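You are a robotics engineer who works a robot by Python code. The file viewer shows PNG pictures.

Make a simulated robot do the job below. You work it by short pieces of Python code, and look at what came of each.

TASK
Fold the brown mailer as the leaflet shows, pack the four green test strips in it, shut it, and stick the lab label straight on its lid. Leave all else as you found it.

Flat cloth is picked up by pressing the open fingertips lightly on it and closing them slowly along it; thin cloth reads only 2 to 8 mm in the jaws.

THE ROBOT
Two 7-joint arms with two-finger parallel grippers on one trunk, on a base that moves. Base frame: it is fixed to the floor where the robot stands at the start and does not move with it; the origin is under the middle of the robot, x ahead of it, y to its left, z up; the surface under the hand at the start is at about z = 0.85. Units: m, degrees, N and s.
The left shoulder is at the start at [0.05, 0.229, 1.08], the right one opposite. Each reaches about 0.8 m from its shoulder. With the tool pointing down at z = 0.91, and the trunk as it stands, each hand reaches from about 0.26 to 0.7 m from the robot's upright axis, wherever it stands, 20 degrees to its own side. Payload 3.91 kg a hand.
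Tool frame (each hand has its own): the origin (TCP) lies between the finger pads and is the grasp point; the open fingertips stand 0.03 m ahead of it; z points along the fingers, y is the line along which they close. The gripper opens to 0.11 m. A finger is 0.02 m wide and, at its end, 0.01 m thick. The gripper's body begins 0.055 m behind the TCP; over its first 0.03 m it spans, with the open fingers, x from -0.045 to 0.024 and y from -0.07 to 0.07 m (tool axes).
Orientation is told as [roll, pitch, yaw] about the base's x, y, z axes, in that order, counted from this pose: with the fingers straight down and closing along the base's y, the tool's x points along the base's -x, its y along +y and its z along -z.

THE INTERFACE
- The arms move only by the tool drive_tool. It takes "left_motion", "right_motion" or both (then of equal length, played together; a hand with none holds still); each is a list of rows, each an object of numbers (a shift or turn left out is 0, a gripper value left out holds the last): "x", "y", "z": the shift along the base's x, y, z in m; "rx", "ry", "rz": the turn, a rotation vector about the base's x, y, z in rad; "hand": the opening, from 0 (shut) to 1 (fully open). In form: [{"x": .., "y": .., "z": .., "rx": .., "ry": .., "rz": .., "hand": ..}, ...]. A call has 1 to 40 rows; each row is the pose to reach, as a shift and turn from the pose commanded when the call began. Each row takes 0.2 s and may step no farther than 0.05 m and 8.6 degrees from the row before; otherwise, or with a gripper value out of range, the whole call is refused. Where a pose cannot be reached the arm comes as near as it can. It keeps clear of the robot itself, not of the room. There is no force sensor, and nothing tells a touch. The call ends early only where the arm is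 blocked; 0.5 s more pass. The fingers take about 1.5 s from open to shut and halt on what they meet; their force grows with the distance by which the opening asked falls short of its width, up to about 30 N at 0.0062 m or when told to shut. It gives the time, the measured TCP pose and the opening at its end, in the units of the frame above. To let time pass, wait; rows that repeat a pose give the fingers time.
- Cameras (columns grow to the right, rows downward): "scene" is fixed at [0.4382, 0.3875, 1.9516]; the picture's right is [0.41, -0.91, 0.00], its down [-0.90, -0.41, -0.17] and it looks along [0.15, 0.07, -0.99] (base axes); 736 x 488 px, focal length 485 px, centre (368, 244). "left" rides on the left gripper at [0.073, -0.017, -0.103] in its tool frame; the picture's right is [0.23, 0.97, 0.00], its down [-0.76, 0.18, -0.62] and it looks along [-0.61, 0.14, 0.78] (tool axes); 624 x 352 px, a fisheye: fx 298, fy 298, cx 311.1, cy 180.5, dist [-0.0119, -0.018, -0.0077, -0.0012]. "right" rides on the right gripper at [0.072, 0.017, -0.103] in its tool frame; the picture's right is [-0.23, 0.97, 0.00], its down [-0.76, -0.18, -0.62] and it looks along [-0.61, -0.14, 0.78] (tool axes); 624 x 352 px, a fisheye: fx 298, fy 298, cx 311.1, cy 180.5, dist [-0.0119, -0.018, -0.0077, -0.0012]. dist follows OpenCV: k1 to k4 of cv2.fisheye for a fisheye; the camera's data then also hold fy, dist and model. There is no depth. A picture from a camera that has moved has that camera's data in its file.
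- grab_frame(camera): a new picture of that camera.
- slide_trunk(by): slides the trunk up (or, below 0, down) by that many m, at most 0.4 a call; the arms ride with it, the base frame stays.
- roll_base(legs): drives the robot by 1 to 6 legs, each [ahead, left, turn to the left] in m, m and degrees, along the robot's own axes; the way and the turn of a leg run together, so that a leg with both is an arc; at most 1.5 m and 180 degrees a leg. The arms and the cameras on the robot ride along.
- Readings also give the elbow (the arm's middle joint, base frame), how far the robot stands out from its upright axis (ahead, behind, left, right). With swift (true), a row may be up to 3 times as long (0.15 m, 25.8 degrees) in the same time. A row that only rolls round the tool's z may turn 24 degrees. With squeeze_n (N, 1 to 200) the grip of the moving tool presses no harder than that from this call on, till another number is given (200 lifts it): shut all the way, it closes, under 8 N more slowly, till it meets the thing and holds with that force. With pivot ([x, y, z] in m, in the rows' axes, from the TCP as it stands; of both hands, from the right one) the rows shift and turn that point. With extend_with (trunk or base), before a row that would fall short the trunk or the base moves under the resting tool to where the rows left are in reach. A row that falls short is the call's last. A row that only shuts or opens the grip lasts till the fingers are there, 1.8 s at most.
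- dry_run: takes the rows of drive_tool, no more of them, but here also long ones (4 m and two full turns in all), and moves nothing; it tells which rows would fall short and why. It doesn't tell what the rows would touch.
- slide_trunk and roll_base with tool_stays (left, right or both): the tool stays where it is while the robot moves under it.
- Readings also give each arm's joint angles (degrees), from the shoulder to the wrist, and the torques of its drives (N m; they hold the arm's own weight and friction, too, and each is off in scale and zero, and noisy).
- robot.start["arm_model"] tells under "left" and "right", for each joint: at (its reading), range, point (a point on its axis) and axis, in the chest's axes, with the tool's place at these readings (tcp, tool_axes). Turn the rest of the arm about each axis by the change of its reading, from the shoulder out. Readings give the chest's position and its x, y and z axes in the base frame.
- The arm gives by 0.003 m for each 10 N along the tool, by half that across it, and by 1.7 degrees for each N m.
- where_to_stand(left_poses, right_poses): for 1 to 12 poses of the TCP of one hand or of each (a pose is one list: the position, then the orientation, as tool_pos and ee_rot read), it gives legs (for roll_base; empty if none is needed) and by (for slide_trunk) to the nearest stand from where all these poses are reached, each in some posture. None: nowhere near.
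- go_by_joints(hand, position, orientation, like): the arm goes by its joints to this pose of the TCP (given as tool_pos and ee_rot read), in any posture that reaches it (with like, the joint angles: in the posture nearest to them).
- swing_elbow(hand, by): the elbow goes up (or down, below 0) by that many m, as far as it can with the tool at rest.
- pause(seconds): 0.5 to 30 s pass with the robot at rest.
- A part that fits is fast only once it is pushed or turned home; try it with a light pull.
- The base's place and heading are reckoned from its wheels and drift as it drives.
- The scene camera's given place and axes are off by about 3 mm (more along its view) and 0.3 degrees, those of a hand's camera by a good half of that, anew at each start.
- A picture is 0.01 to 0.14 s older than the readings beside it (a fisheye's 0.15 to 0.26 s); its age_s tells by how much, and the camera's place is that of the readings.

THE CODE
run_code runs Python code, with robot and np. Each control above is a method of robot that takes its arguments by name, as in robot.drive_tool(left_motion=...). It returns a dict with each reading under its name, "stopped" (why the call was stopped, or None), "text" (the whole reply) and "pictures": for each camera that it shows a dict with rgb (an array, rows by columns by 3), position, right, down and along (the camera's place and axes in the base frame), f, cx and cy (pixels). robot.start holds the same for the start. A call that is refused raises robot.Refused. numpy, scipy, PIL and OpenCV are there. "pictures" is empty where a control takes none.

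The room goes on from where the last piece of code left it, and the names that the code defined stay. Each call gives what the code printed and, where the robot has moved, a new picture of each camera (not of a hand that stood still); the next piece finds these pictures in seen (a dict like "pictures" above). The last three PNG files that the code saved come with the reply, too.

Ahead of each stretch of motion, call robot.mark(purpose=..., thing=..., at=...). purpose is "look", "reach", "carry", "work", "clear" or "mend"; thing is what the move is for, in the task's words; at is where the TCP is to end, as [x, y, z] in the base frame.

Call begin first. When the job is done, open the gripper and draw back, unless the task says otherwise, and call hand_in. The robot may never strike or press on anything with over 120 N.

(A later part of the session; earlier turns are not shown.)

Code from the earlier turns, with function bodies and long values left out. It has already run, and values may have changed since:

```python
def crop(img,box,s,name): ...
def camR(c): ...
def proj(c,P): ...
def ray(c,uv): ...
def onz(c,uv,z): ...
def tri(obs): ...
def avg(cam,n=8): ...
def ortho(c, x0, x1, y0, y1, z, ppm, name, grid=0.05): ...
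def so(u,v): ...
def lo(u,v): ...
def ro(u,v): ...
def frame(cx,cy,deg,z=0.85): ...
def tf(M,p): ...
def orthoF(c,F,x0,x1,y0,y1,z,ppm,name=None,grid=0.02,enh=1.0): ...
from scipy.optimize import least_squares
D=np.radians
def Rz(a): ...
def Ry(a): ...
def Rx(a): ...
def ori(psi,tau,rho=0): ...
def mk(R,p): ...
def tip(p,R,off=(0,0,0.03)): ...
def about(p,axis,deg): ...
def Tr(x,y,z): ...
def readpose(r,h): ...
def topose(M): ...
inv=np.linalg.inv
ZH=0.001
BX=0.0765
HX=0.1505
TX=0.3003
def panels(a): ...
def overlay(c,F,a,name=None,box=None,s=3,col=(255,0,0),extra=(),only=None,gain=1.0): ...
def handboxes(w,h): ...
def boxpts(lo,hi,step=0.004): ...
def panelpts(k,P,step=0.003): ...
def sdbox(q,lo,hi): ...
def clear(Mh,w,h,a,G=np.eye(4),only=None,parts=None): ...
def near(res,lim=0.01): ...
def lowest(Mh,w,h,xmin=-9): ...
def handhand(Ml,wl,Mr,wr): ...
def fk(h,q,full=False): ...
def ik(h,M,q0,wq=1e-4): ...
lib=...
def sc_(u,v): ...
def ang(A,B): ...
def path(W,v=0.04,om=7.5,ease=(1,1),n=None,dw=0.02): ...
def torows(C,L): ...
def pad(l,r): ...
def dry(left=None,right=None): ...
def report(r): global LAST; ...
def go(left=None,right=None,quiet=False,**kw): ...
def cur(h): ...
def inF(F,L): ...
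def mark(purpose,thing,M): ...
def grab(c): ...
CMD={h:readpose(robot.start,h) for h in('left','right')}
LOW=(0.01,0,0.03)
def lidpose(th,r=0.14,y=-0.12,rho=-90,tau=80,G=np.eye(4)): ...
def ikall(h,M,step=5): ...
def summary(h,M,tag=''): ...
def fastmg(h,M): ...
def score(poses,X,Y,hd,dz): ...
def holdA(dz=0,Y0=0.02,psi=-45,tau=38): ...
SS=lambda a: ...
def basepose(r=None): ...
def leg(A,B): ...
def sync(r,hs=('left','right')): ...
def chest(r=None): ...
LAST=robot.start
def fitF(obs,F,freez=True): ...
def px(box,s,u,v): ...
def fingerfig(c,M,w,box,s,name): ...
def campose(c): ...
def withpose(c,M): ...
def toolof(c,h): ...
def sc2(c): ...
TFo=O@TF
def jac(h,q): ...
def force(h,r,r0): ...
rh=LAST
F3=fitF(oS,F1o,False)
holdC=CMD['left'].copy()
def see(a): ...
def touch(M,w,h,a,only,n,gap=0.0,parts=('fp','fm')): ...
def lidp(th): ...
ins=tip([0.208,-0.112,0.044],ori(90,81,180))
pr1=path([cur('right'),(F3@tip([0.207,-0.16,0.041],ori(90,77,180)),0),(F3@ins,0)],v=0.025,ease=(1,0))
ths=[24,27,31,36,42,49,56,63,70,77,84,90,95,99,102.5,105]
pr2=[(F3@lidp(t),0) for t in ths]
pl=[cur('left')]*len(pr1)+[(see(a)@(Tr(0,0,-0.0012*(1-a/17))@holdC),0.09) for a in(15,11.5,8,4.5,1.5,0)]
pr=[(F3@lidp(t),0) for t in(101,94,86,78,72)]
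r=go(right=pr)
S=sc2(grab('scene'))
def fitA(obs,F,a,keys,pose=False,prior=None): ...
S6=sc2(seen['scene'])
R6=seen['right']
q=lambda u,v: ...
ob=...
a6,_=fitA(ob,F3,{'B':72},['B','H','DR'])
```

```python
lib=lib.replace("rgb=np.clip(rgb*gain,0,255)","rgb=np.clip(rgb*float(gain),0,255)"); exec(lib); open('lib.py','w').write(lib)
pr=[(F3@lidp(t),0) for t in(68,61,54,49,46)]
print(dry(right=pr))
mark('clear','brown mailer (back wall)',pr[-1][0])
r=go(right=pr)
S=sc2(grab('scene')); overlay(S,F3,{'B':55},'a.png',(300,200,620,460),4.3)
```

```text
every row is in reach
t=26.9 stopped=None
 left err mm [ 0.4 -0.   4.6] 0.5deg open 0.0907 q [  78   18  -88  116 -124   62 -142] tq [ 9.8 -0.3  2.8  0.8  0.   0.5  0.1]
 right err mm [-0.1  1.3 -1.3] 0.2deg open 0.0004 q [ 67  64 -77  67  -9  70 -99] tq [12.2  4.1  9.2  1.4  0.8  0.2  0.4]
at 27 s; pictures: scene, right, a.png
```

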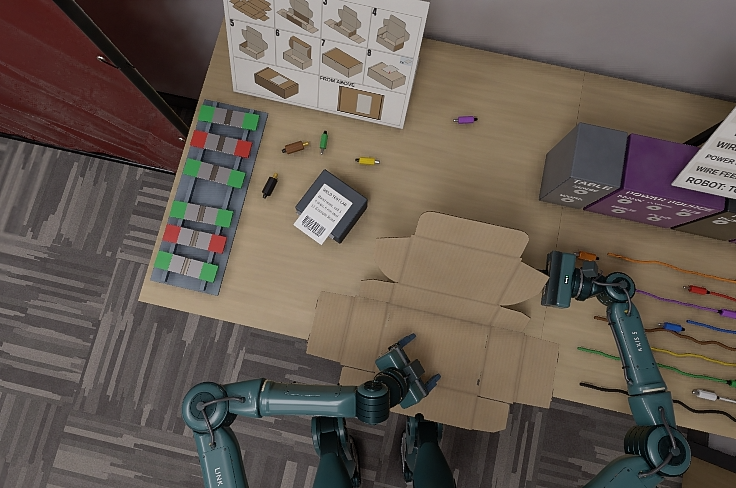

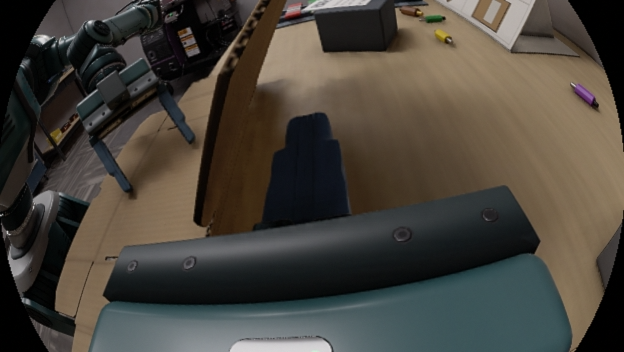

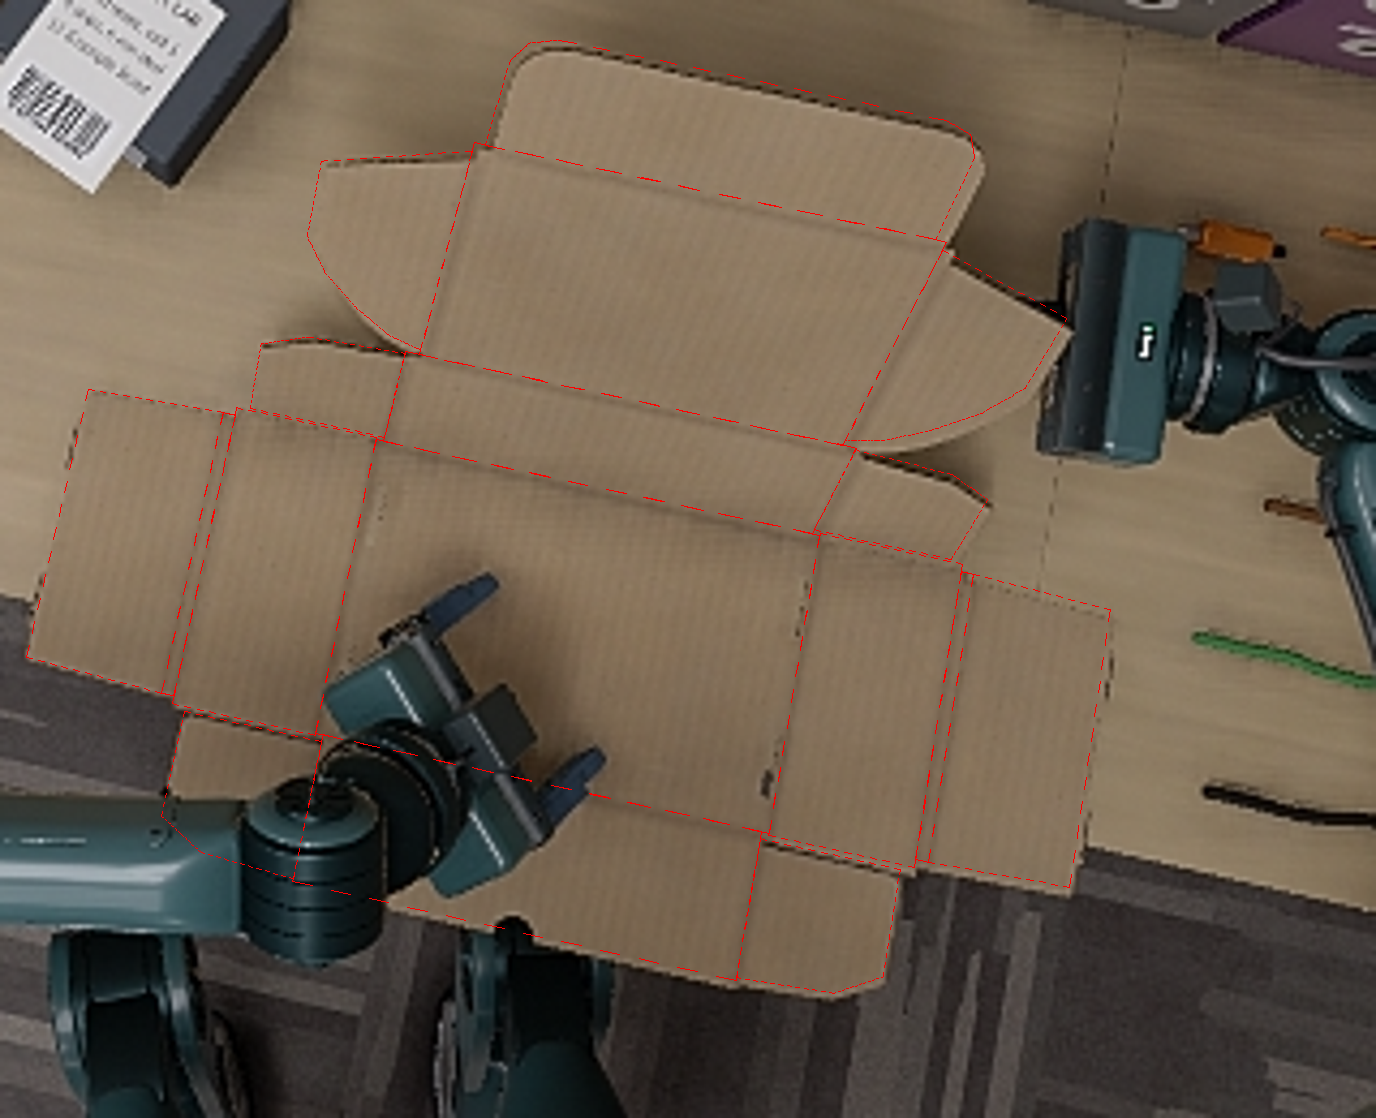

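```python
def handboxes(w,h):
    cy=-0.019 if h=='left' else 0.019
    B={}
    for s,n in((1,'p'),(-1,'m')):
        y=sorted([s*w/2,s*(w/2+0.010)]); B['f'+n]=([-0.01,y[0],0.008],[0.01,y[1],0.03])
        y=sorted([s*w/2,s*(w/2+0.0145)]); B['r'+n]=([-0.01,y[0],-0.045],[0.01,y[1],0.008])
        y=sorted([s*w/2,s*(w/2+0.017)]); B['k'+n]=([-0.014,y[0],-0.07],[0.014,y[1],-0.04])
    B['body']=([-0.026,-0.071,-0.112],[0.026,0.071,-0.055])
    B['motor']=([-0.047,-0.02,-0.108],[-0.02,0.02,-0.056])
    B['cam']=([0.04,cy-0.022,-0.14],[0.103,cy+0.022,-0.088])
    B['wrist']=([-0.045,-0.045,-0.235],[0.045,0.045,-0.112])
    return B
def handfig(c,M,w,h,box,s,name,F=None,a=None):
    ex=[]
    for n,(lo,hi) in handboxes(w,h).items():
        C=np.array([[x,y,z] for x in(lo[0],hi[0]) for y in(lo[1],hi[1]) for z in(lo[2],hi[2])]); W=tf(M,C)
        ex+=[(W[i],W[i^b]) for i in range(8) for b in(1,2,4) if i<i^b]
    return overlay(c,F if F is not None else np.eye(4),a,name,box,s,extra=ex)
S7=sc2(seen['scene']); R7=seen['right']
handfig(S7,toolof(R7,'right'),0,'right',(500,230,660,340),8,'a.png')
handfig(R7,readpose(LAST,'left'),0.09,'left',(40,0,260,220),5,'b.png')
def holdS(dz): return tip([0.012,0.232,0.002+dz],ori(-55,35),LOW)
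for th in(56,90,135,160):
    print(th,near(clear(holdS(0),0.08,'left',{'B':th},only=['lid','dL','eBL','tuck']),0.03))
summary('left',inv(chest())@F3@holdS(0))
for th in(120,135,150,160):
    M=lidp(th); print(near(clear(M,0,'right',{'B':th}),0.012)); summary('right',inv(chest())@F3@M)
print(LAST['right_joint torques'])
```

```text
56 {}
90 {}
135 {}
160 {}
 | A+ sw 10..135 best 120 mg 18 q [113, 39, -128, 105, -60, 31, 152] | A- sw 10..135 best 65 mg 39 q [58, 40, -55, 105, 80, -74, -19] | B+ sw 125..130 best 125 mg 2 q [-63, 144, 47, 105, -53, 28, 147] | B- sw 125..130 best 125 mg 2 q [-63, 144, 47, 105, 127, -28, -33]
{'rm/dR': -0.9, 'fm/dR': 0.1, 'fm/lid': 2.1, 'km/dR': 5.7, 'fp/dR': 8.2, 'fp/lid': 8.6, 'rp/dR': 10.8}
 | A+ sw -180..80 best 25 mg 29 q [3, 41, 24, 115, -61, 84, -51] | A- sw -180..80 best 25 mg 29 q [3, 41, 24, 115, 119, -84, 129] | B+ sw 80..155 best 85 mg 29 q [99, 95, -110, 115, -11, 53, -94] | B- sw 80..155 best 130 mg 22 q [-18, 125, -20, 115, -142, -62, 41]
{'fm/dR': 0.1, 'rm/dR': 0.1, 'fm/lid': 2.0, 'fp/dR': 6.1, 'km/dR': 6.4, 'fp/lid': 6.6, 'rp/dR': 9.4}
 | A+ sw -180..175 best 20 mg 23 q [-3, 33, 30, 121, -64, 88, -50] | A- sw -180..175 best 20 mg 23 q [-3, 33, 30, 121, 116, -88, 130] | B+ sw 75..160 best 85 mg 23 q [102, 100, -117, 121, -13, 51, -97] | B- sw 75..160 best 130 mg 21 q [-15, 123, -26, 121, -143, -60, 36]
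{'fm/dR': 0.1, 'rm/dR': 1.7, 'fm/lid': 2.2, 'fp/dR': 4.7, 'fp/lid': 5.3, 'km/dR': 7.9, 'rp/dR': 8.4}
 | A+ sw -5..80 best 15 mg 20 q [-7, 25, 33, 124, -68, 94, -52] | A- sw -180..175 best 15 mg 20 q [-7, 25, 33, 124, 112, -94, 128] | B+ sw 70..165 best 90 mg 20 q [90, 101, -112, 124, -10, 49, -106] | B- sw 70..165 best 135 mg 20 q [-20, 124, -29, 124, -140, -60, 26]
{'fm/dR': 0.0, 'rm/dR': 2.0, 'fm/lid': 2.1, 'fp/dR': 3.1, 'fp/lid': 3.8, 'rp/dR': 6.9, 'km/dR': 8.6}
 | A+ sw -160..80 best 15 mg 19 q [-11, 22, 34, 124, -69, 95, -56] | A- sw -175..80 best 15 mg 19 q [-11, 22, 34, 124, 111, -95, 124] | B+ sw 75..155 best 90 mg 19 q [99, 103, -125, 124, -13, 48, -108] | B- sw 75..165 best 135 mg 19 q [-23, 121, -29, 124, -141, -58, 23]
[12.15, 4.14, 9.24, 1.44, 0.75, 0.15, 0.35]
at 27 s; pictures: a.png, b.png
```

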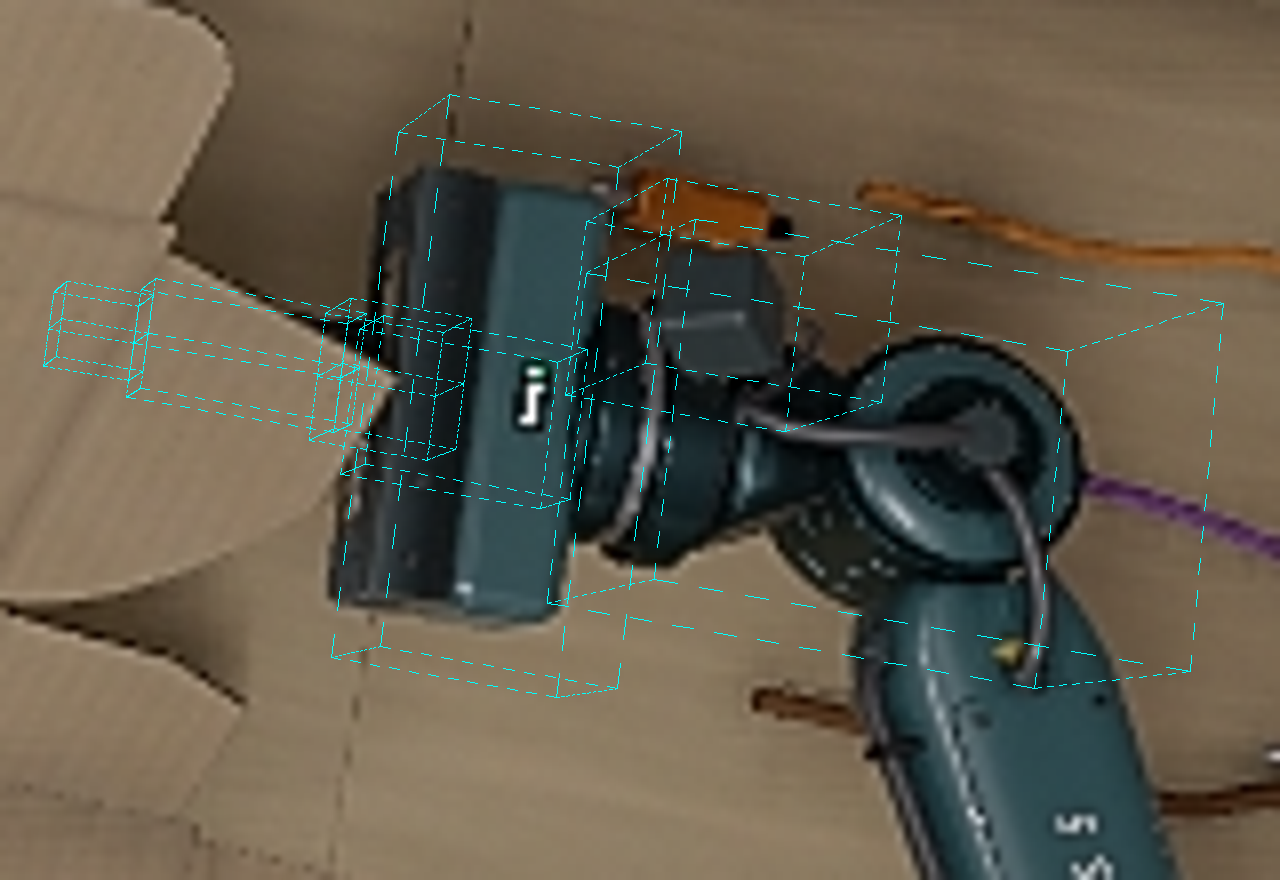

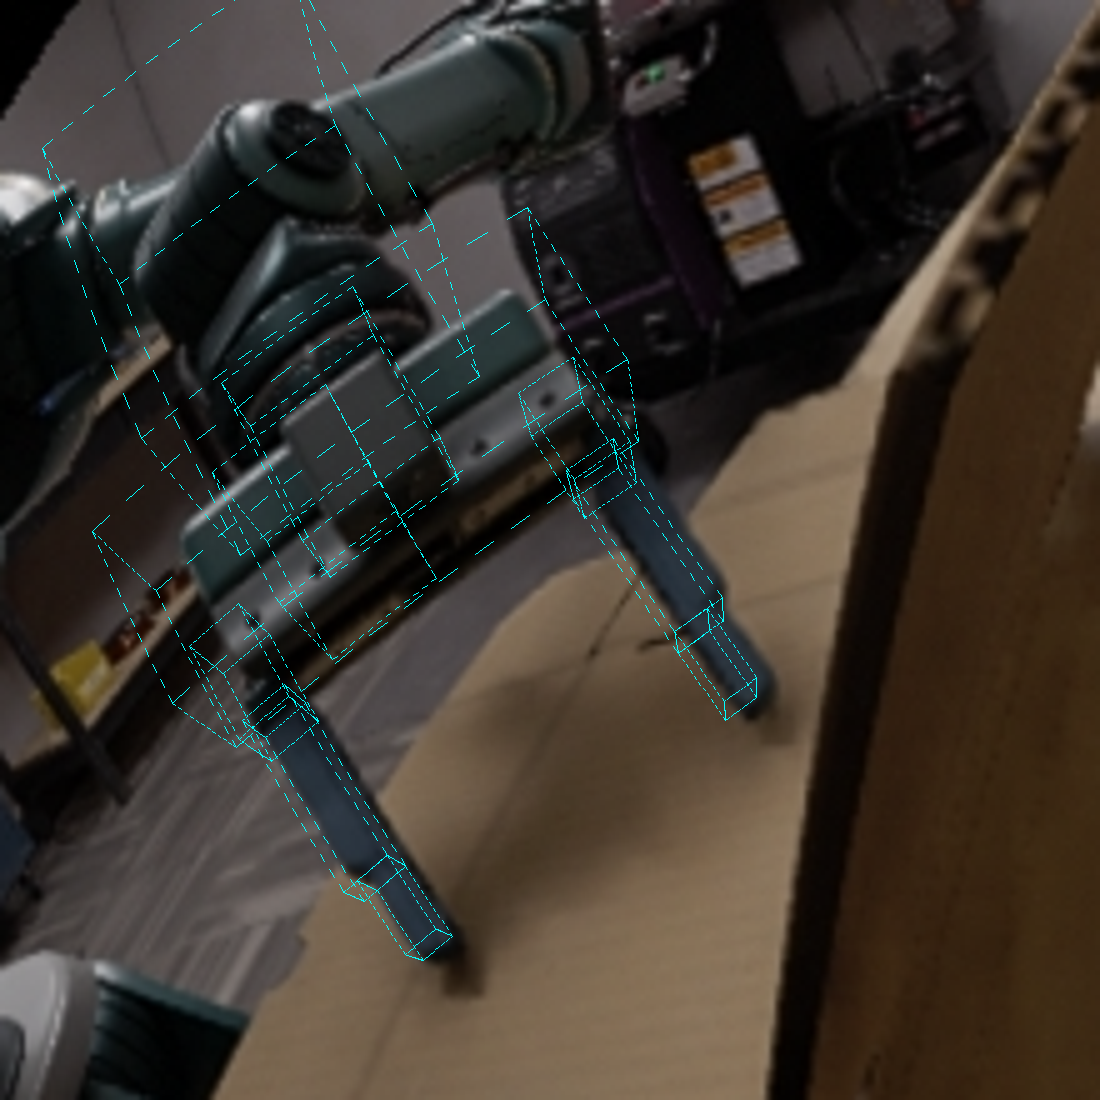

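```python
_hb=handboxes
def handboxes(w,h):
    B=_hb(w,h); B['body']=([-0.024,-0.059,-0.11],[0.024,0.059,-0.055]); cy=-0.019 if h=='left' else 0.019
    B['cam']=([0.05,cy-0.02,-0.135],[0.1,cy+0.02,-0.09]); return B
def holdS(dz,yaw=55,tau=-12): return tip([0.012,0.237,0.002+dz],ori(yaw,tau),(-0.01,0,0.03))
for yaw,tau in((45,-10),(55,-12),(60,-22)):
    print(yaw,tau,[near(clear(holdS(0,yaw,tau),0.09,'left',{'B':th},only=['lid','dL','eBL','tuck']),0.02) for th in(56,90,115,135,160)])
    summary('left',inv(chest())@F3@holdS(0,yaw,tau))
c0=CMD['left']
mid=F3@tip([-0.015,0.14,0.045],ori(0,12))
pl=path([cur('left'),(Tr(0,0,0.02)@c0,0.09),(mid,0.09),(F3@holdS(0.02),0.09),(F3@holdS(-0.0055),0.09)],v=0.03,om=8)
print(len(pl),dry(pl))
print(min(min(clear(inv(F3)@M,w,'left',{'B':56},only=['lid','dL','eBL','tuck','back']).values()) for M,w in pl))
print([round(min(lowest(inv(F3)@M,w,'left').values()),3) for M,w in pl])
```

```text
45 -10 [{}, {}, {'cam/dL': -6.1, 'rm/eBL': 4.3, 'fm/eBL': 17.0, 'wrist/dL': 17.7, 'km/eBL': 19.1}, {'rm/eBL': -1.9, 'fm/eBL': 6.1, 'cam/dL': 7.4}, {'fm/eBL': -1.4, 'rm/eBL': 10.6}]
 | A+ sw 60..150 best 115 mg 35 q [104, 23, -111, 84, -65, 77, -98] | A- sw 60..150 best 115 mg 35 q [104, 23, -111, 84, 115, -77, 82]
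55 -12 [{}, {}, {'cam/dL': -14.7, 'rm/eBL': 6.7, 'fm/eBL': 14.9}, {'rm/eBL': 3.9, 'fm/eBL': 6.2, 'cam/dL': 19.2}, {'fm/eBL': 3.4, 'rm/eBL': 16.1}]
 | A+ sw 55..150 best 110 mg 36 q [100, 25, -107, 84, -67, 78, -89] | A- sw 55..150 best 110 mg 36 q [100, 25, -107, 84, 113, -78, 91]
60 -22 [{}, {}, {'cam/dL': 0.9, 'rm/eBL': 12.0, 'fm/eBL': 15.5}, {'fm/eBL': 10.6, 'rm/eBL': 13.5}, {'fm/eBL': 6.5}]
 | A+ sw 50..150 best 110 mg 36 q [99, 25, -109, 78, -56, 78, -93] | A- sw 50..150 best 110 mg 36 q [99, 25, -109, 78, 124, -78, 87]
17 every row is in reach
0.027629230534226706
[np.float64(0.012), np.float64(0.029), np.float64(0.033), np.float64(0.036), np.float64(0.039), np.float64(0.041), np.float64(0.042), np.float64(0.043), np.float64(0.042), np.float64(0.042), np.float64(0.041), np.float64(0.039), np.float64(0.037), np.float64(0.034), np.float64(0.029), np.float64(0.01), np.float64(-0.003)]
at 27 s; pictures: scene
```

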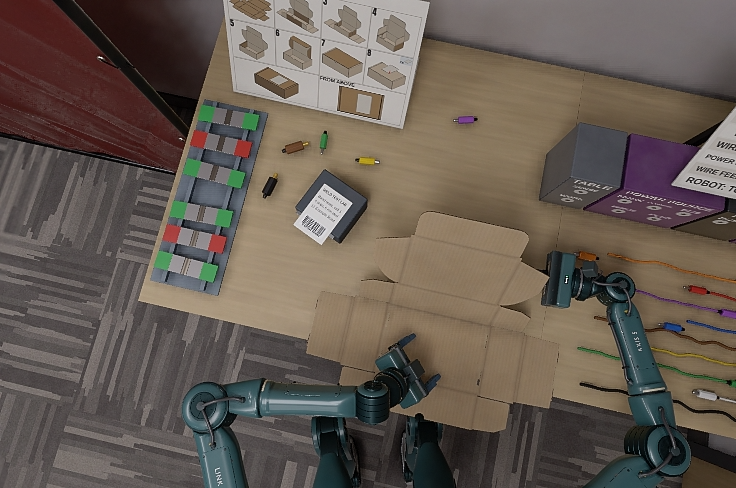

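```python
hs=lambda dz:holdS(dz,62,-32)
print([near(clear(hs(0),0.09,'left',{'B':th},only=['lid','dL','eBL','tuck']),0.02) for th in(90,105,115,125,135,160)])
mid=F3@tip([-0.015,0.14,0.045],ori(5,2))
pl=path([cur('left'),(Tr(0,0,0.02)@c0,0.09),(mid,0.09),(F3@hs(0.022),0.09)],v=0.03,om=8.2,ease=(1,0))+[(F3@hs(d),0.09) for d in(0.008,-0.001,-0.005)]
print(len(pl),dry(pl),[round(float(min(lowest(inv(F3)@M,w,'left').values())),3) for M,w in pl])
mark('reach','brown mailer (hold the side panel)',pl[-1][0])
r=go(pl)
if not r['stopped']:
    pr=[(F3@lidp(t),0) for t in(51,60,70,80,90,99,108,116,123,129,133,135)]
    print(dry(right=pr))
    mark('work','brown mailer (crease the back wall)',pr[-1][0])
    r=go(right=pr); print(r['right_joint torques'])
    S=sc2(grab('scene')); overlay(S,F3,{'B':135},'a.png',(280,220,600,480),4.3)
```

```text
[{}, {'rm/eBL': 18.4, 'cam/dL': 18.5}, {'rm/eBL': 17.4, 'fm/eBL': 17.4}, {'fm/eBL': 14.7, 'rm/eBL': 18.2}, {'fm/eBL': 12.2}, {'fm/eBL': 9.6}]
20 every row is in reach [0.012, 0.028, 0.032, 0.034, 0.037, 0.039, 0.041, 0.043, 0.045, 0.044, 0.042, 0.04, 0.038, 0.035, 0.031, 0.028, 0.024, 0.01, 0.001, -0.003]
t=31.2 stopped=None
 left err mm [0.1 0.2 4.9] 0.2deg open 0.0907 q [ 78  26 -75  71 -72  96 -90] tq [10.8 -0.2  2.5  1.2 -0.8 -0.3 -0.1]
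 right err mm [ 0.2  0.1 -1. ] 0.4deg open 0.0004 q [ 67  64 -77  67  -9  70 -99] tq [12.1  2.9  8.9  0.7  0.8  0.2  0.3]
every row is in reach
t=34.1 stopped=None
 left err mm [ 0.2 -0.1  4.9] 0.8deg open 0.0908 q [ 78  26 -75  70 -72  96 -91] tq [11.6  0.9  2.5  1.  -0.9 -0.3  0.3]
 right err mm [ 0.7  0.6 -0.3] 0.2deg open 0.0004 q [  61   98  -80  120   -4   50 -105] tq [4.4 4.5 7.4 1.2 0.4 0.5 0.3]
[4.44, 4.48, 7.4, 1.21, 0.38, 0.48, 0.33]
at 34 s; pictures: scene, right, left, a.png
```

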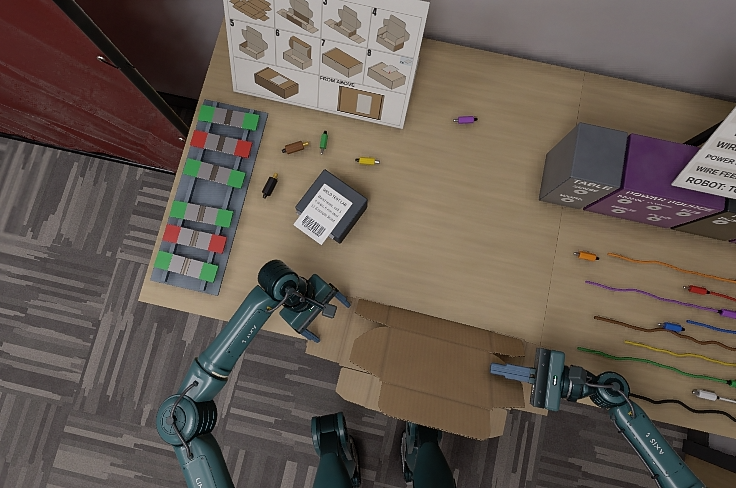

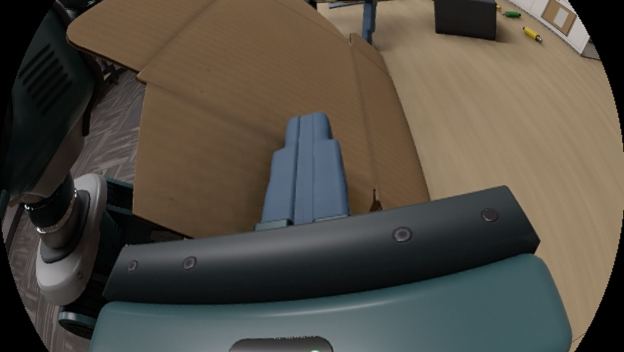

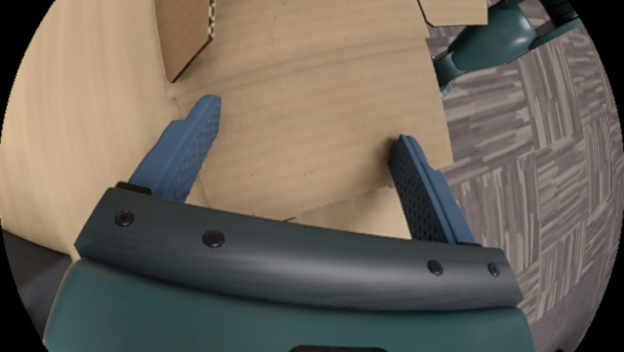

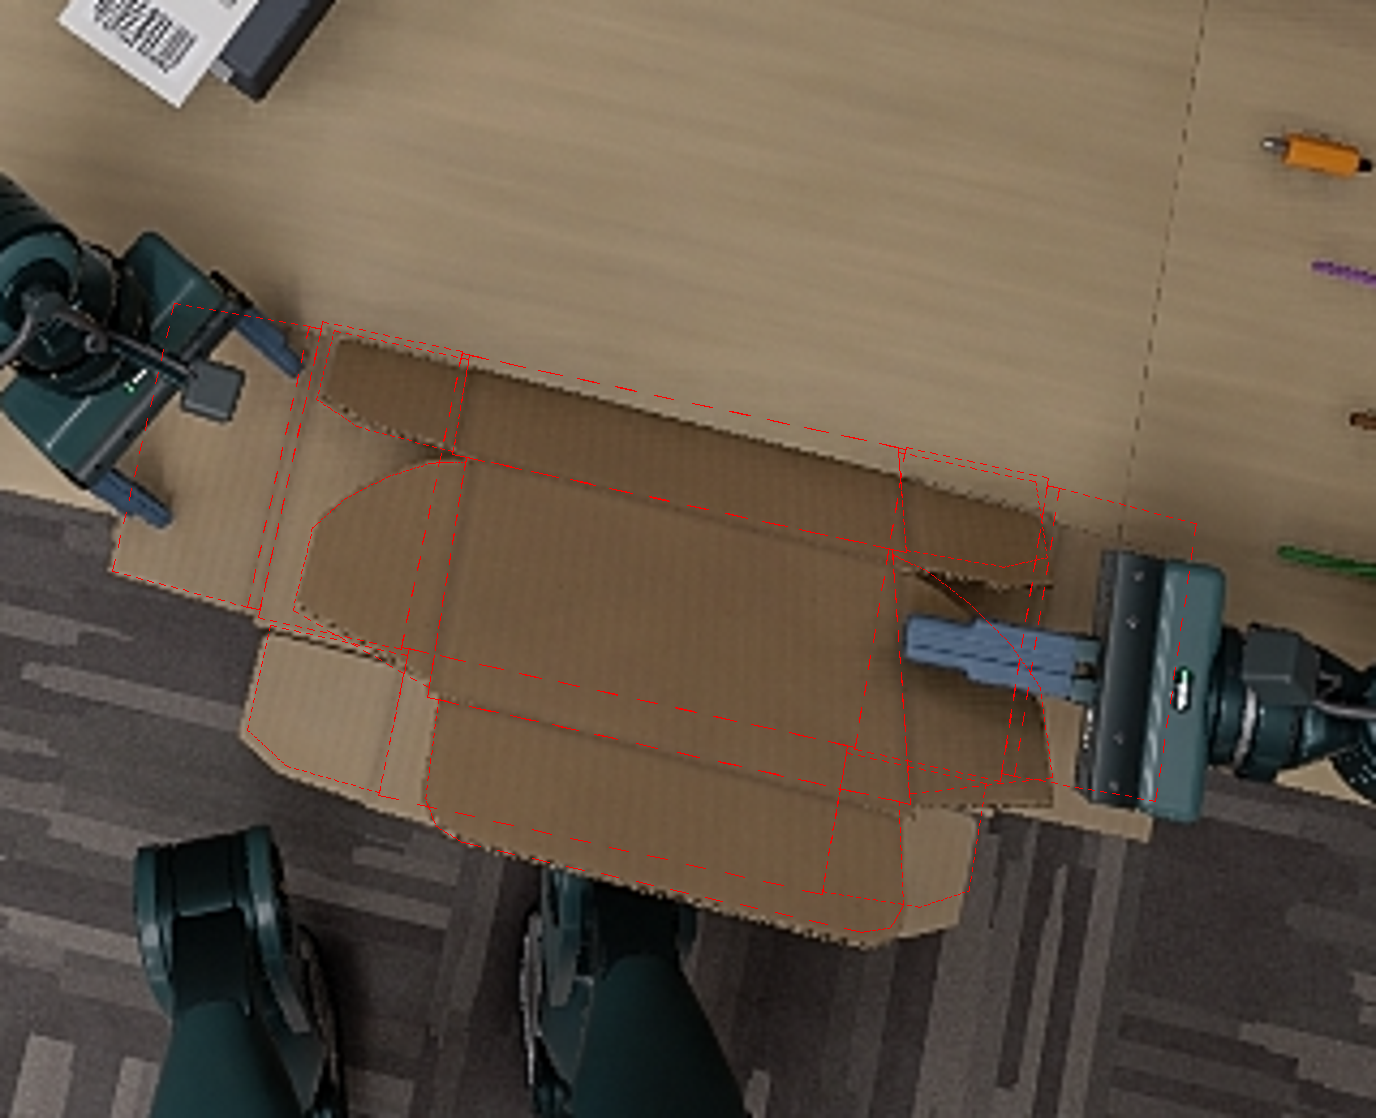

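```python
S8=sc2(seen['scene']); q=lambda u,v:px((280,220),4.3,u,v)
ob=[(S8,'inL',(-0.0705,0.2715),q(112,573)),(S8,'inR',(-0.0705,-0.2715),q(1149,841)),(S8,'outL',(-0.0775,0.193),q(258,626)),(S8,'eFL',(-0.133,0.186),q(240,738)),(S8,'back',(BX,0.114),q(466,366)),(S8,'back',(BX,-0.114),q(903,479)),(S8,'dL',(0.269,0.173),q(298,608)),(S8,'lid',(TX,0.107),q(431,698)),(S8,'lid',(TX,-0.107),q(912,815)),(S8,'eBR',(0.133,-0.186),q(1054,587)),(S8,'eBL',(0.133,0.186),q(319,402)),(S8,'lid',(HX,0.107),q(468,460)),(S8,'tuck',(0.369,-0.083),q(872,946))]
a8,F4=fitA(ob,F3,{'B':130},['B','H'],pose=True); print(inv(TFo)@F4)
pr=[(F3@lidp(t),0) for t in(131,122,112,102,92,82,73,66,62)]
print(dry(right=pr))
mark('clear','brown mailer (back wall)',pr[-1][0])
r=go(right=pr); print(r['right_joint torques'])
S=sc2(grab('scene')); overlay(S,F4,{'B':75},'a.png',(280,200,600,460),4.3)
```

```text
{'B': 129.7, 'H': 3.3} [-10.622   -2.2142  -1.815 ] res [0.5 0.3 0.4 0.5 2.5 0.5 0.9 0.8 1.1 0.6 1.  1.2 2.2]
[[ 0.9998  0.0207  0.      0.0355]
 [-0.0207  0.9998  0.      0.1396]
 [ 0.      0.      1.      0.    ]
 [ 0.      0.      0.      1.    ]]
every row is in reach
t=36.3 stopped=None
 left err mm [ 0.2 -0.   4.9] 0.8deg open 0.0908 q [ 77  26 -75  70 -72  96 -91] tq [11.5  0.6  2.4  1.2 -0.8 -0.3  0.2]
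 right err mm [-0.7 -0.2 -2.3] 0.2deg open 0.0004 q [ 63  70 -70  78 -11  67 -96] tq [11.1  5.2  9.8  1.4  0.9  0.2  0.4]
[11.12, 5.16, 9.79, 1.38, 0.89, 0.15, 0.36]
at 36 s; pictures: scene, right, a.png
```

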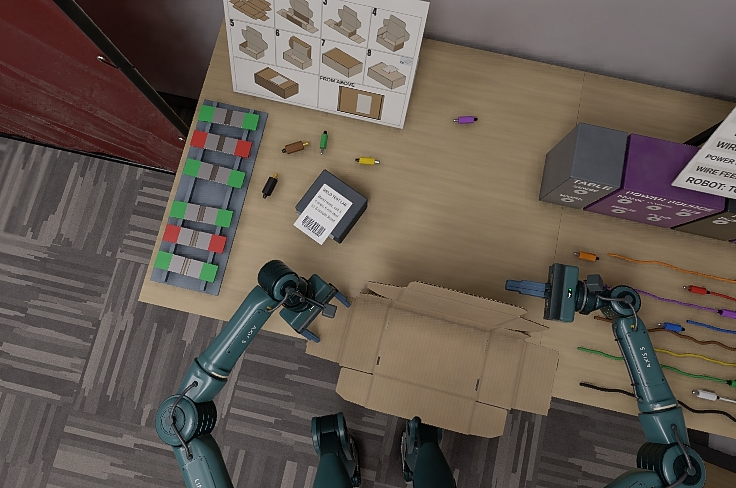

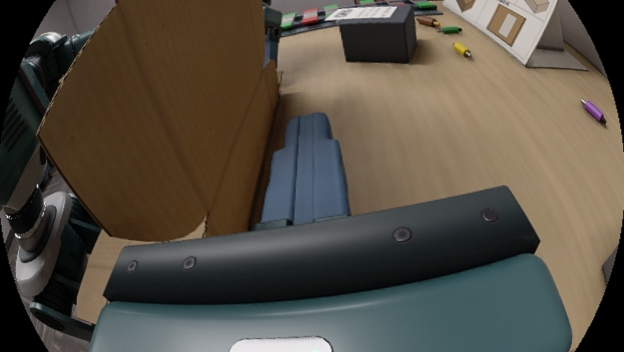

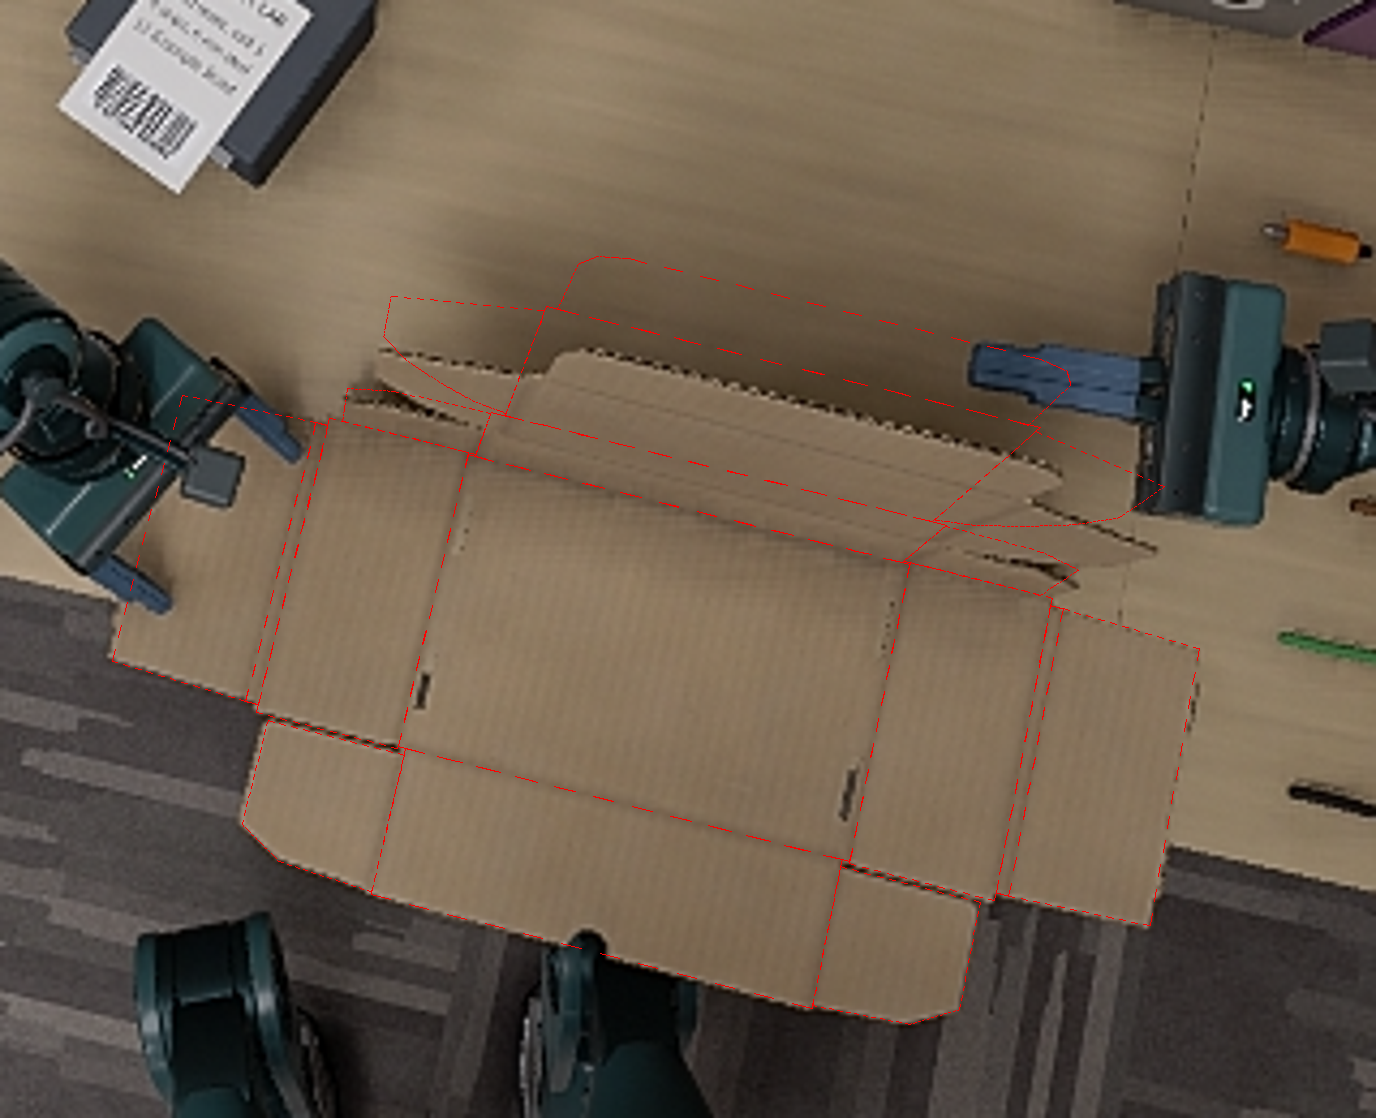

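```python
S9=sc2(grab('scene')); R9=grab('right'); q=lambda u,v:px((280,200),4.3,u,v)
ob=[(S9,'dL',(0.269,0.173),q(380,350)),(S9,'dR',(0.269,-0.173),q(1157,550)),(S9,'tuck',(0.369,0.083),q(587,350)),(S9,'tuck',(0.369,-0.083),q(1030,458)),(S9,'eBL',(0.133,0.186),q(344,399)),(S9,'eBR',(0.133,-0.186),q(1078,587)),(S9,'lid',(TX,-0.107),q(1030,500)),(S9,'lid',(HX,-0.107),q(965,553)),(S9,'lid',(HX,0.107),q(478,427))]
a9,_=fitA(ob,F4,{'B':82},['B','H','DR'])
overlay(S9,F4,a9,'a.png',(280,200,600,460),4.3)
overlay(R9,F4,a9,'b.png',(0,0,420,280),3.5,gain=1.3)
```

```text
{'B': 82.5, 'H': 0.4, 'DR': 2.0} [] res [0.7 0.1 5.2 0.4 0.8 0.6 0.7 8.7 5.6]
at 36 s; pictures: a.png, b.png
```

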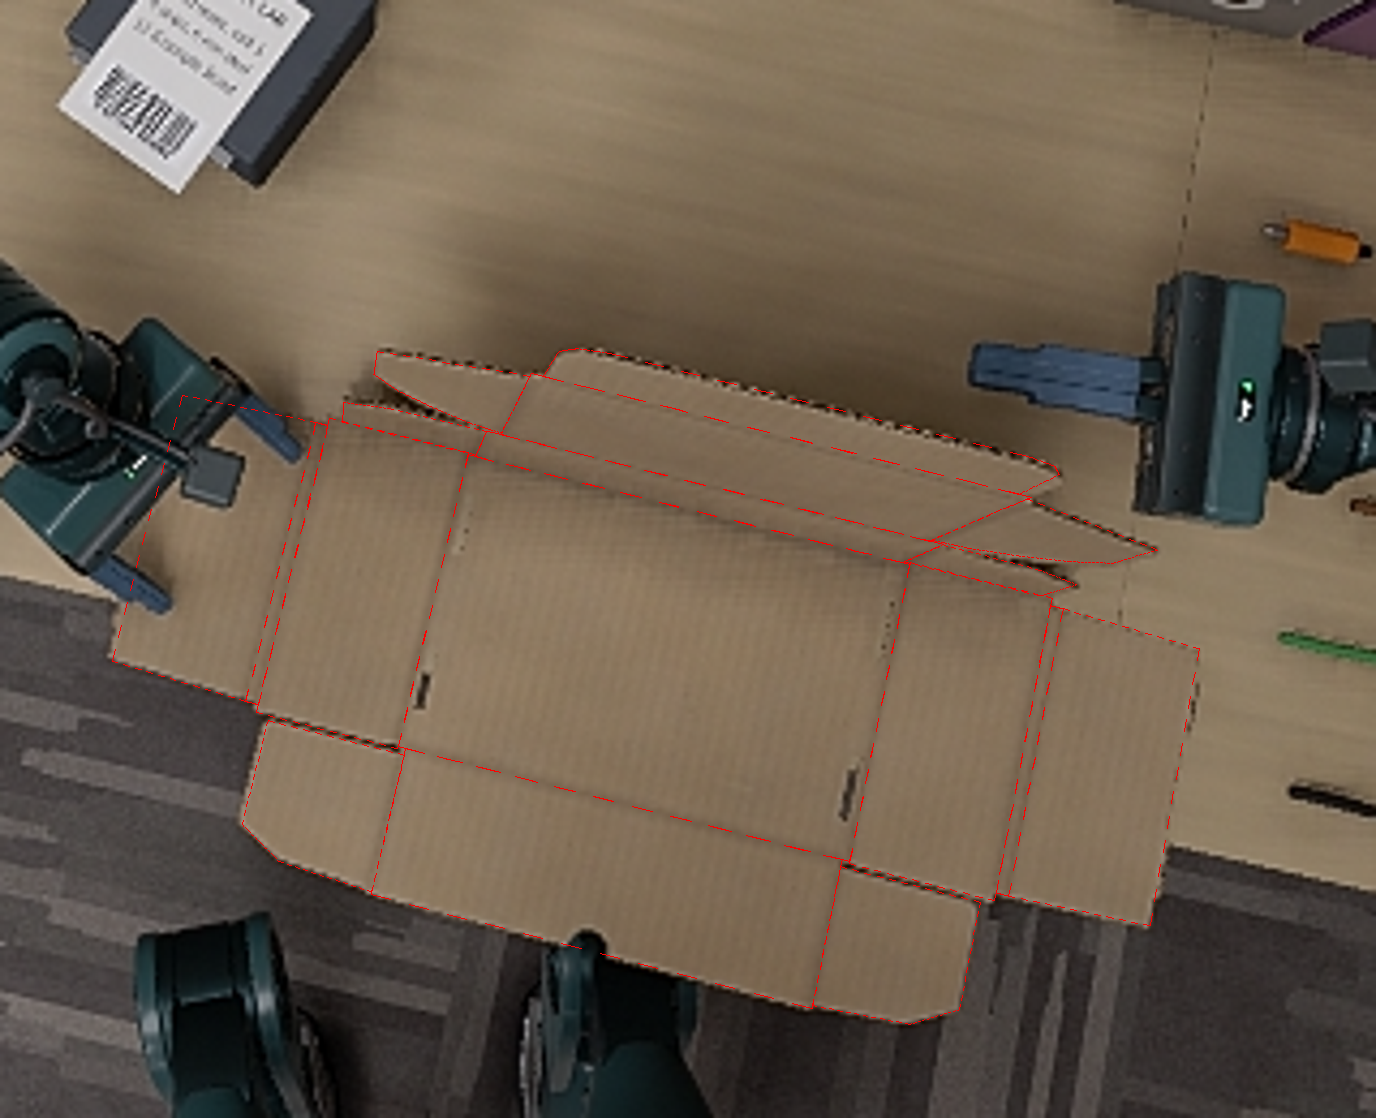

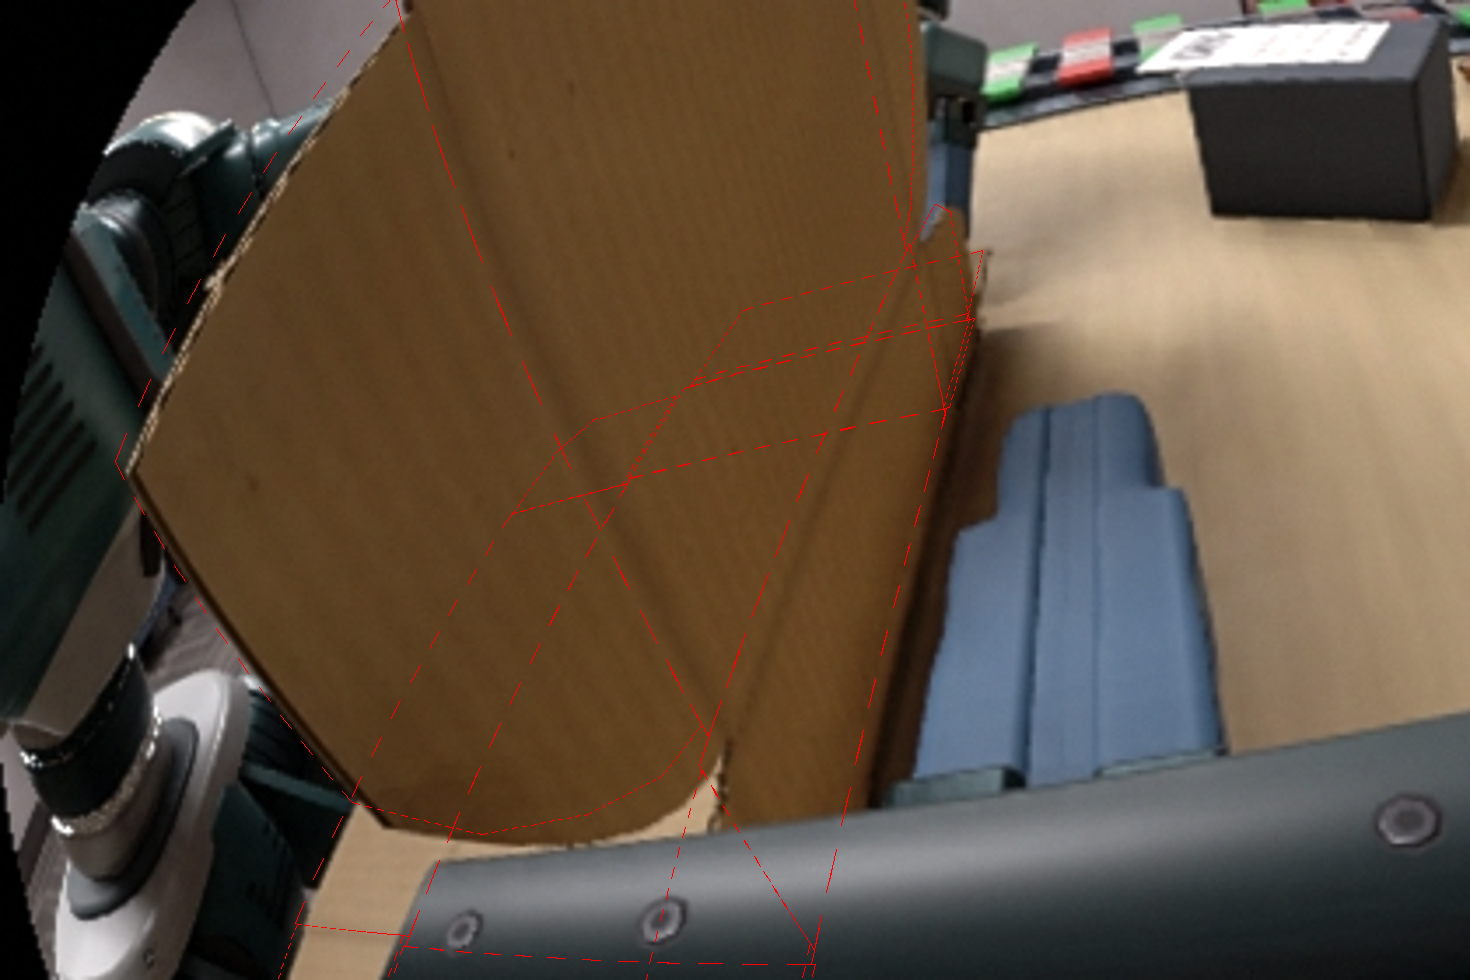

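```python
A=dict(B=82.5,H=0.4,DR=2)
MY=np.diag([1.,-1,1,1])
def mir(M): return MY@M@MY
RP=[tip([-0.13,-0.035,-0.03],ori(50,45,-20)),tip([-0.10,-0.035,0.05],ori(50,45,-20)),tip([-0.045,-0.035,0.046],ori(50,45,-20)),
    tip([-0.10,-0.168,0.025],ori(90,25,-90)),tip([-0.033,-0.068,0.025],ori(90,28,-90)),tip([0.105,-0.168,0.03],ori(90,52,-90)),tip([0.034,-0.068,0.03],ori(90,45,-90)),
    tip([-0.055,-0.245,-0.03],ori(55,50,-55)),tip([-0.02,-0.13,0.13],ori(90,25,-90)),tip([-0.01,-0.115,0.025],ori(0,0)),tip([0.02,-0.04,0],ori(0,0))]
P2=[('right',M) for M in RP]+[('left',mir(M)) for M in RP[3:]]
res=[]
for X in(-0.47,-0.50,-0.53):
  for Y in(0,0.025):
      for dz in(0,0.05,0.1):
        s=score(P2,X,Y,0,dz); res.append((min(s),X,Y,dz,np.round(s).astype(int).tolist()))
for r_ in sorted(res,key=lambda x:-x[0])[:10]: print(r_)
print(inv(F4)@basepose())
```

```text
(np.float64(9.206957388026126), -0.5, 0, 0.1, [9, 13, 24, 30, 44, 10, 20, 13, 40, 40, 36, 30, 44, 10, 20, 13, 40, 40, 36])
(np.float64(6.311365201490048), -0.47, 0.025, 0.1, [9, 6, 17, 24, 39, 11, 22, 22, 38, 40, 41, 23, 41, 8, 27, 7, 39, 40, 35])
(np.float64(6.049322701362712), -0.53, 0, 0, [11, 13, 25, 34, 43, 6, 26, 11, 34, 31, 32, 34, 43, 6, 26, 11, 34, 31, 32])
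(np.float64(5.854634705629024), -0.5, 0.025, 0.05, [10, 8, 19, 28, 43, 7, 23, 12, 38, 37, 36, 27, 46, 6, 28, 12, 40, 35, 33])
(np.float64(5.715074003101961), -0.47, 0, 0.1, [6, 8, 18, 24, 40, 10, 24, 12, 38, 40, 39, 24, 40, 10, 24, 12, 38, 40, 39])
(np.float64(5.315958077908817), -0.5, 0.025, 0.1, [13, 12, 23, 31, 41, 11, 18, 22, 36, 41, 40, 30, 47, 8, 22, 5, 44, 39, 32])
(np.float64(5.235809611007312), -0.5, 0, 0, [6, 7, 19, 27, 44, 5, 30, 11, 36, 31, 34, 27, 44, 5, 30, 11, 36, 31, 34])
(np.float64(5.207631358954643), -0.5, 0, 0.05, [11, 9, 20, 28, 45, 5, 26, 5, 40, 36, 36, 28, 45, 5, 26, 5, 40, 36, 36])
(np.float64(4.821906540713599), -0.53, 0.025, 0, [10, 12, 24, 34, 40, 7, 24, 6, 34, 32, 33, 33, 46, 5, 28, 16, 35, 32, 30])
(np.float64(4.441409518098567), -0.53, 0, 0.05, [16, 15, 27, 35, 41, 7, 21, 4, 37, 35, 33, 35, 41, 7, 21, 4, 37, 35, 33])
[[ 0.9411 -0.3383  0.     -0.4121]
 [ 0.3383  0.9411  0.     -0.0024]
 [ 0.      0.      1.     -0.8508]
 [ 0.      0.      0.      1.    ]]
at 36 s; pictures: none, as the robot has not moved
```

```python
B0=basepose(); tgt=F4@mk(Rz(0.5),[-0.505,0,-0.8508]); lg=leg(B0,tgt); print(lg)
def legpose(B,lg,t):
    th=D(lg[2])*t
    V=np.eye(2) if abs(th)<1e-5 else np.array([[np.sin(th),-(1-np.cos(th))],[1-np.cos(th),np.sin(th)]])/th
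    d=V@np.array(lg[:2])*t; return B@mk(Rz(lg[2]*t),[d[0],d[1],0])
for t in(0,0.2,0.4,0.6,0.8,1):
    G=inv(F4)@Tr(0,0,0.1)@legpose(B0,lg,t)@inv(B0)
    print(t,(G@CMD['left'])[:3,3],near(clear(G@CMD['left'],0.09,'left',A),0.03),(G@CMD['right'])[:3,3],near(clear(G@CMD['right'],0,'right',A),0.03))
for z in(0.03,0.06): print(near(clear(inv(F4)@Tr(0,0,z)@CMD['left'],0.09,'left',A),0.02),near(clear(inv(F4)@Tr(0,0,z)@CMD['right'],0.0,'right',A),0.03))
```

```text
[-0.09149351916617653, 0.018756153839326033, -19.27083740698397]
0 [0.0183 0.2465 0.1277] {} [ 0.1719 -0.1302  0.2228] {'body/dR': 27.8}
0.2 [0.0155 0.2149 0.1277] {'rm/dL': 28.9, 'km/dL': 29.5} [ 0.1435 -0.1712  0.2228] {}
0.4 [0.0106 0.1837 0.1277] {'km/dL': 14.7, 'body/dL': 18.2, 'rm/dL': 18.3} [ 0.1123 -0.2102  0.2228] {'fm/dR': 18.9, 'fp/dR': 23.9}
0.6 [0.0036 0.1528 0.1277] {'body/dL': 7.1, 'km/dL': 15.7, 'wrist/dL': 25.2, 'rm/dL': 25.3} [ 0.0786 -0.247   0.2228] {}
0.8 [-0.0055  0.1225  0.1277] {'wrist/dL': 8.1, 'body/dL': 11.2, 'km/dL': 24.8, 'km/lid': 27.0, 'motor/dL': 27.4, 'body/lid': 27.6} [ 0.0425 -0.2815  0.2228] {}
1 [-0.0166  0.0928  0.1277] {'wrist/dL': 12.3, 'body/lid': 20.9, 'body/dL': 20.9, 'wrist/lid': 26.9, 'body/tuck': 27.3} [ 0.0041 -0.3134  0.2228] {}
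{} {'body/dR': 22.2}
{} {'body/dR': 22.7}
at 36 s; pictures: none, as the robot has not moved
```

```python
mark('reach','brown mailer (front wall)',tf(F4,[-0.017,0.093,0.128]))
r=robot.slide_trunk(by=0.1); print(r['stopped'])
r=robot.roll_base(legs=[lg]); sync(r); report(r); print(r['robot x, y, heading'],r['chest position'],inv(F4)@basepose())
```

```text
None
t=39.9 stopped=None
 left err mm [0. 0. 0.] 0.0deg open 0.0907 q [ 77  26 -75  71 -72  96 -90] tq [16.1  0.7  5.8  2.2  0.4  0.   0.1]
 right err mm [0. 0. 0.] 0.0deg open 0.0004 q [ 63  70 -69  78 -12  67 -95] tq [11.6  4.6  9.7  0.8  0.8  0.1  0.4]
[-0.0532, 0.1391, 10.8] [-0.0564, 0.1392, 1.1818] [[ 1.      0.0057  0.     -0.5037]
 [-0.0057  1.      0.     -0.0007]
 [ 0.      0.      1.     -0.8508]
 [ 0.      0.      0.      1.    ]]
at 40 s; pictures: scene, right, left
```

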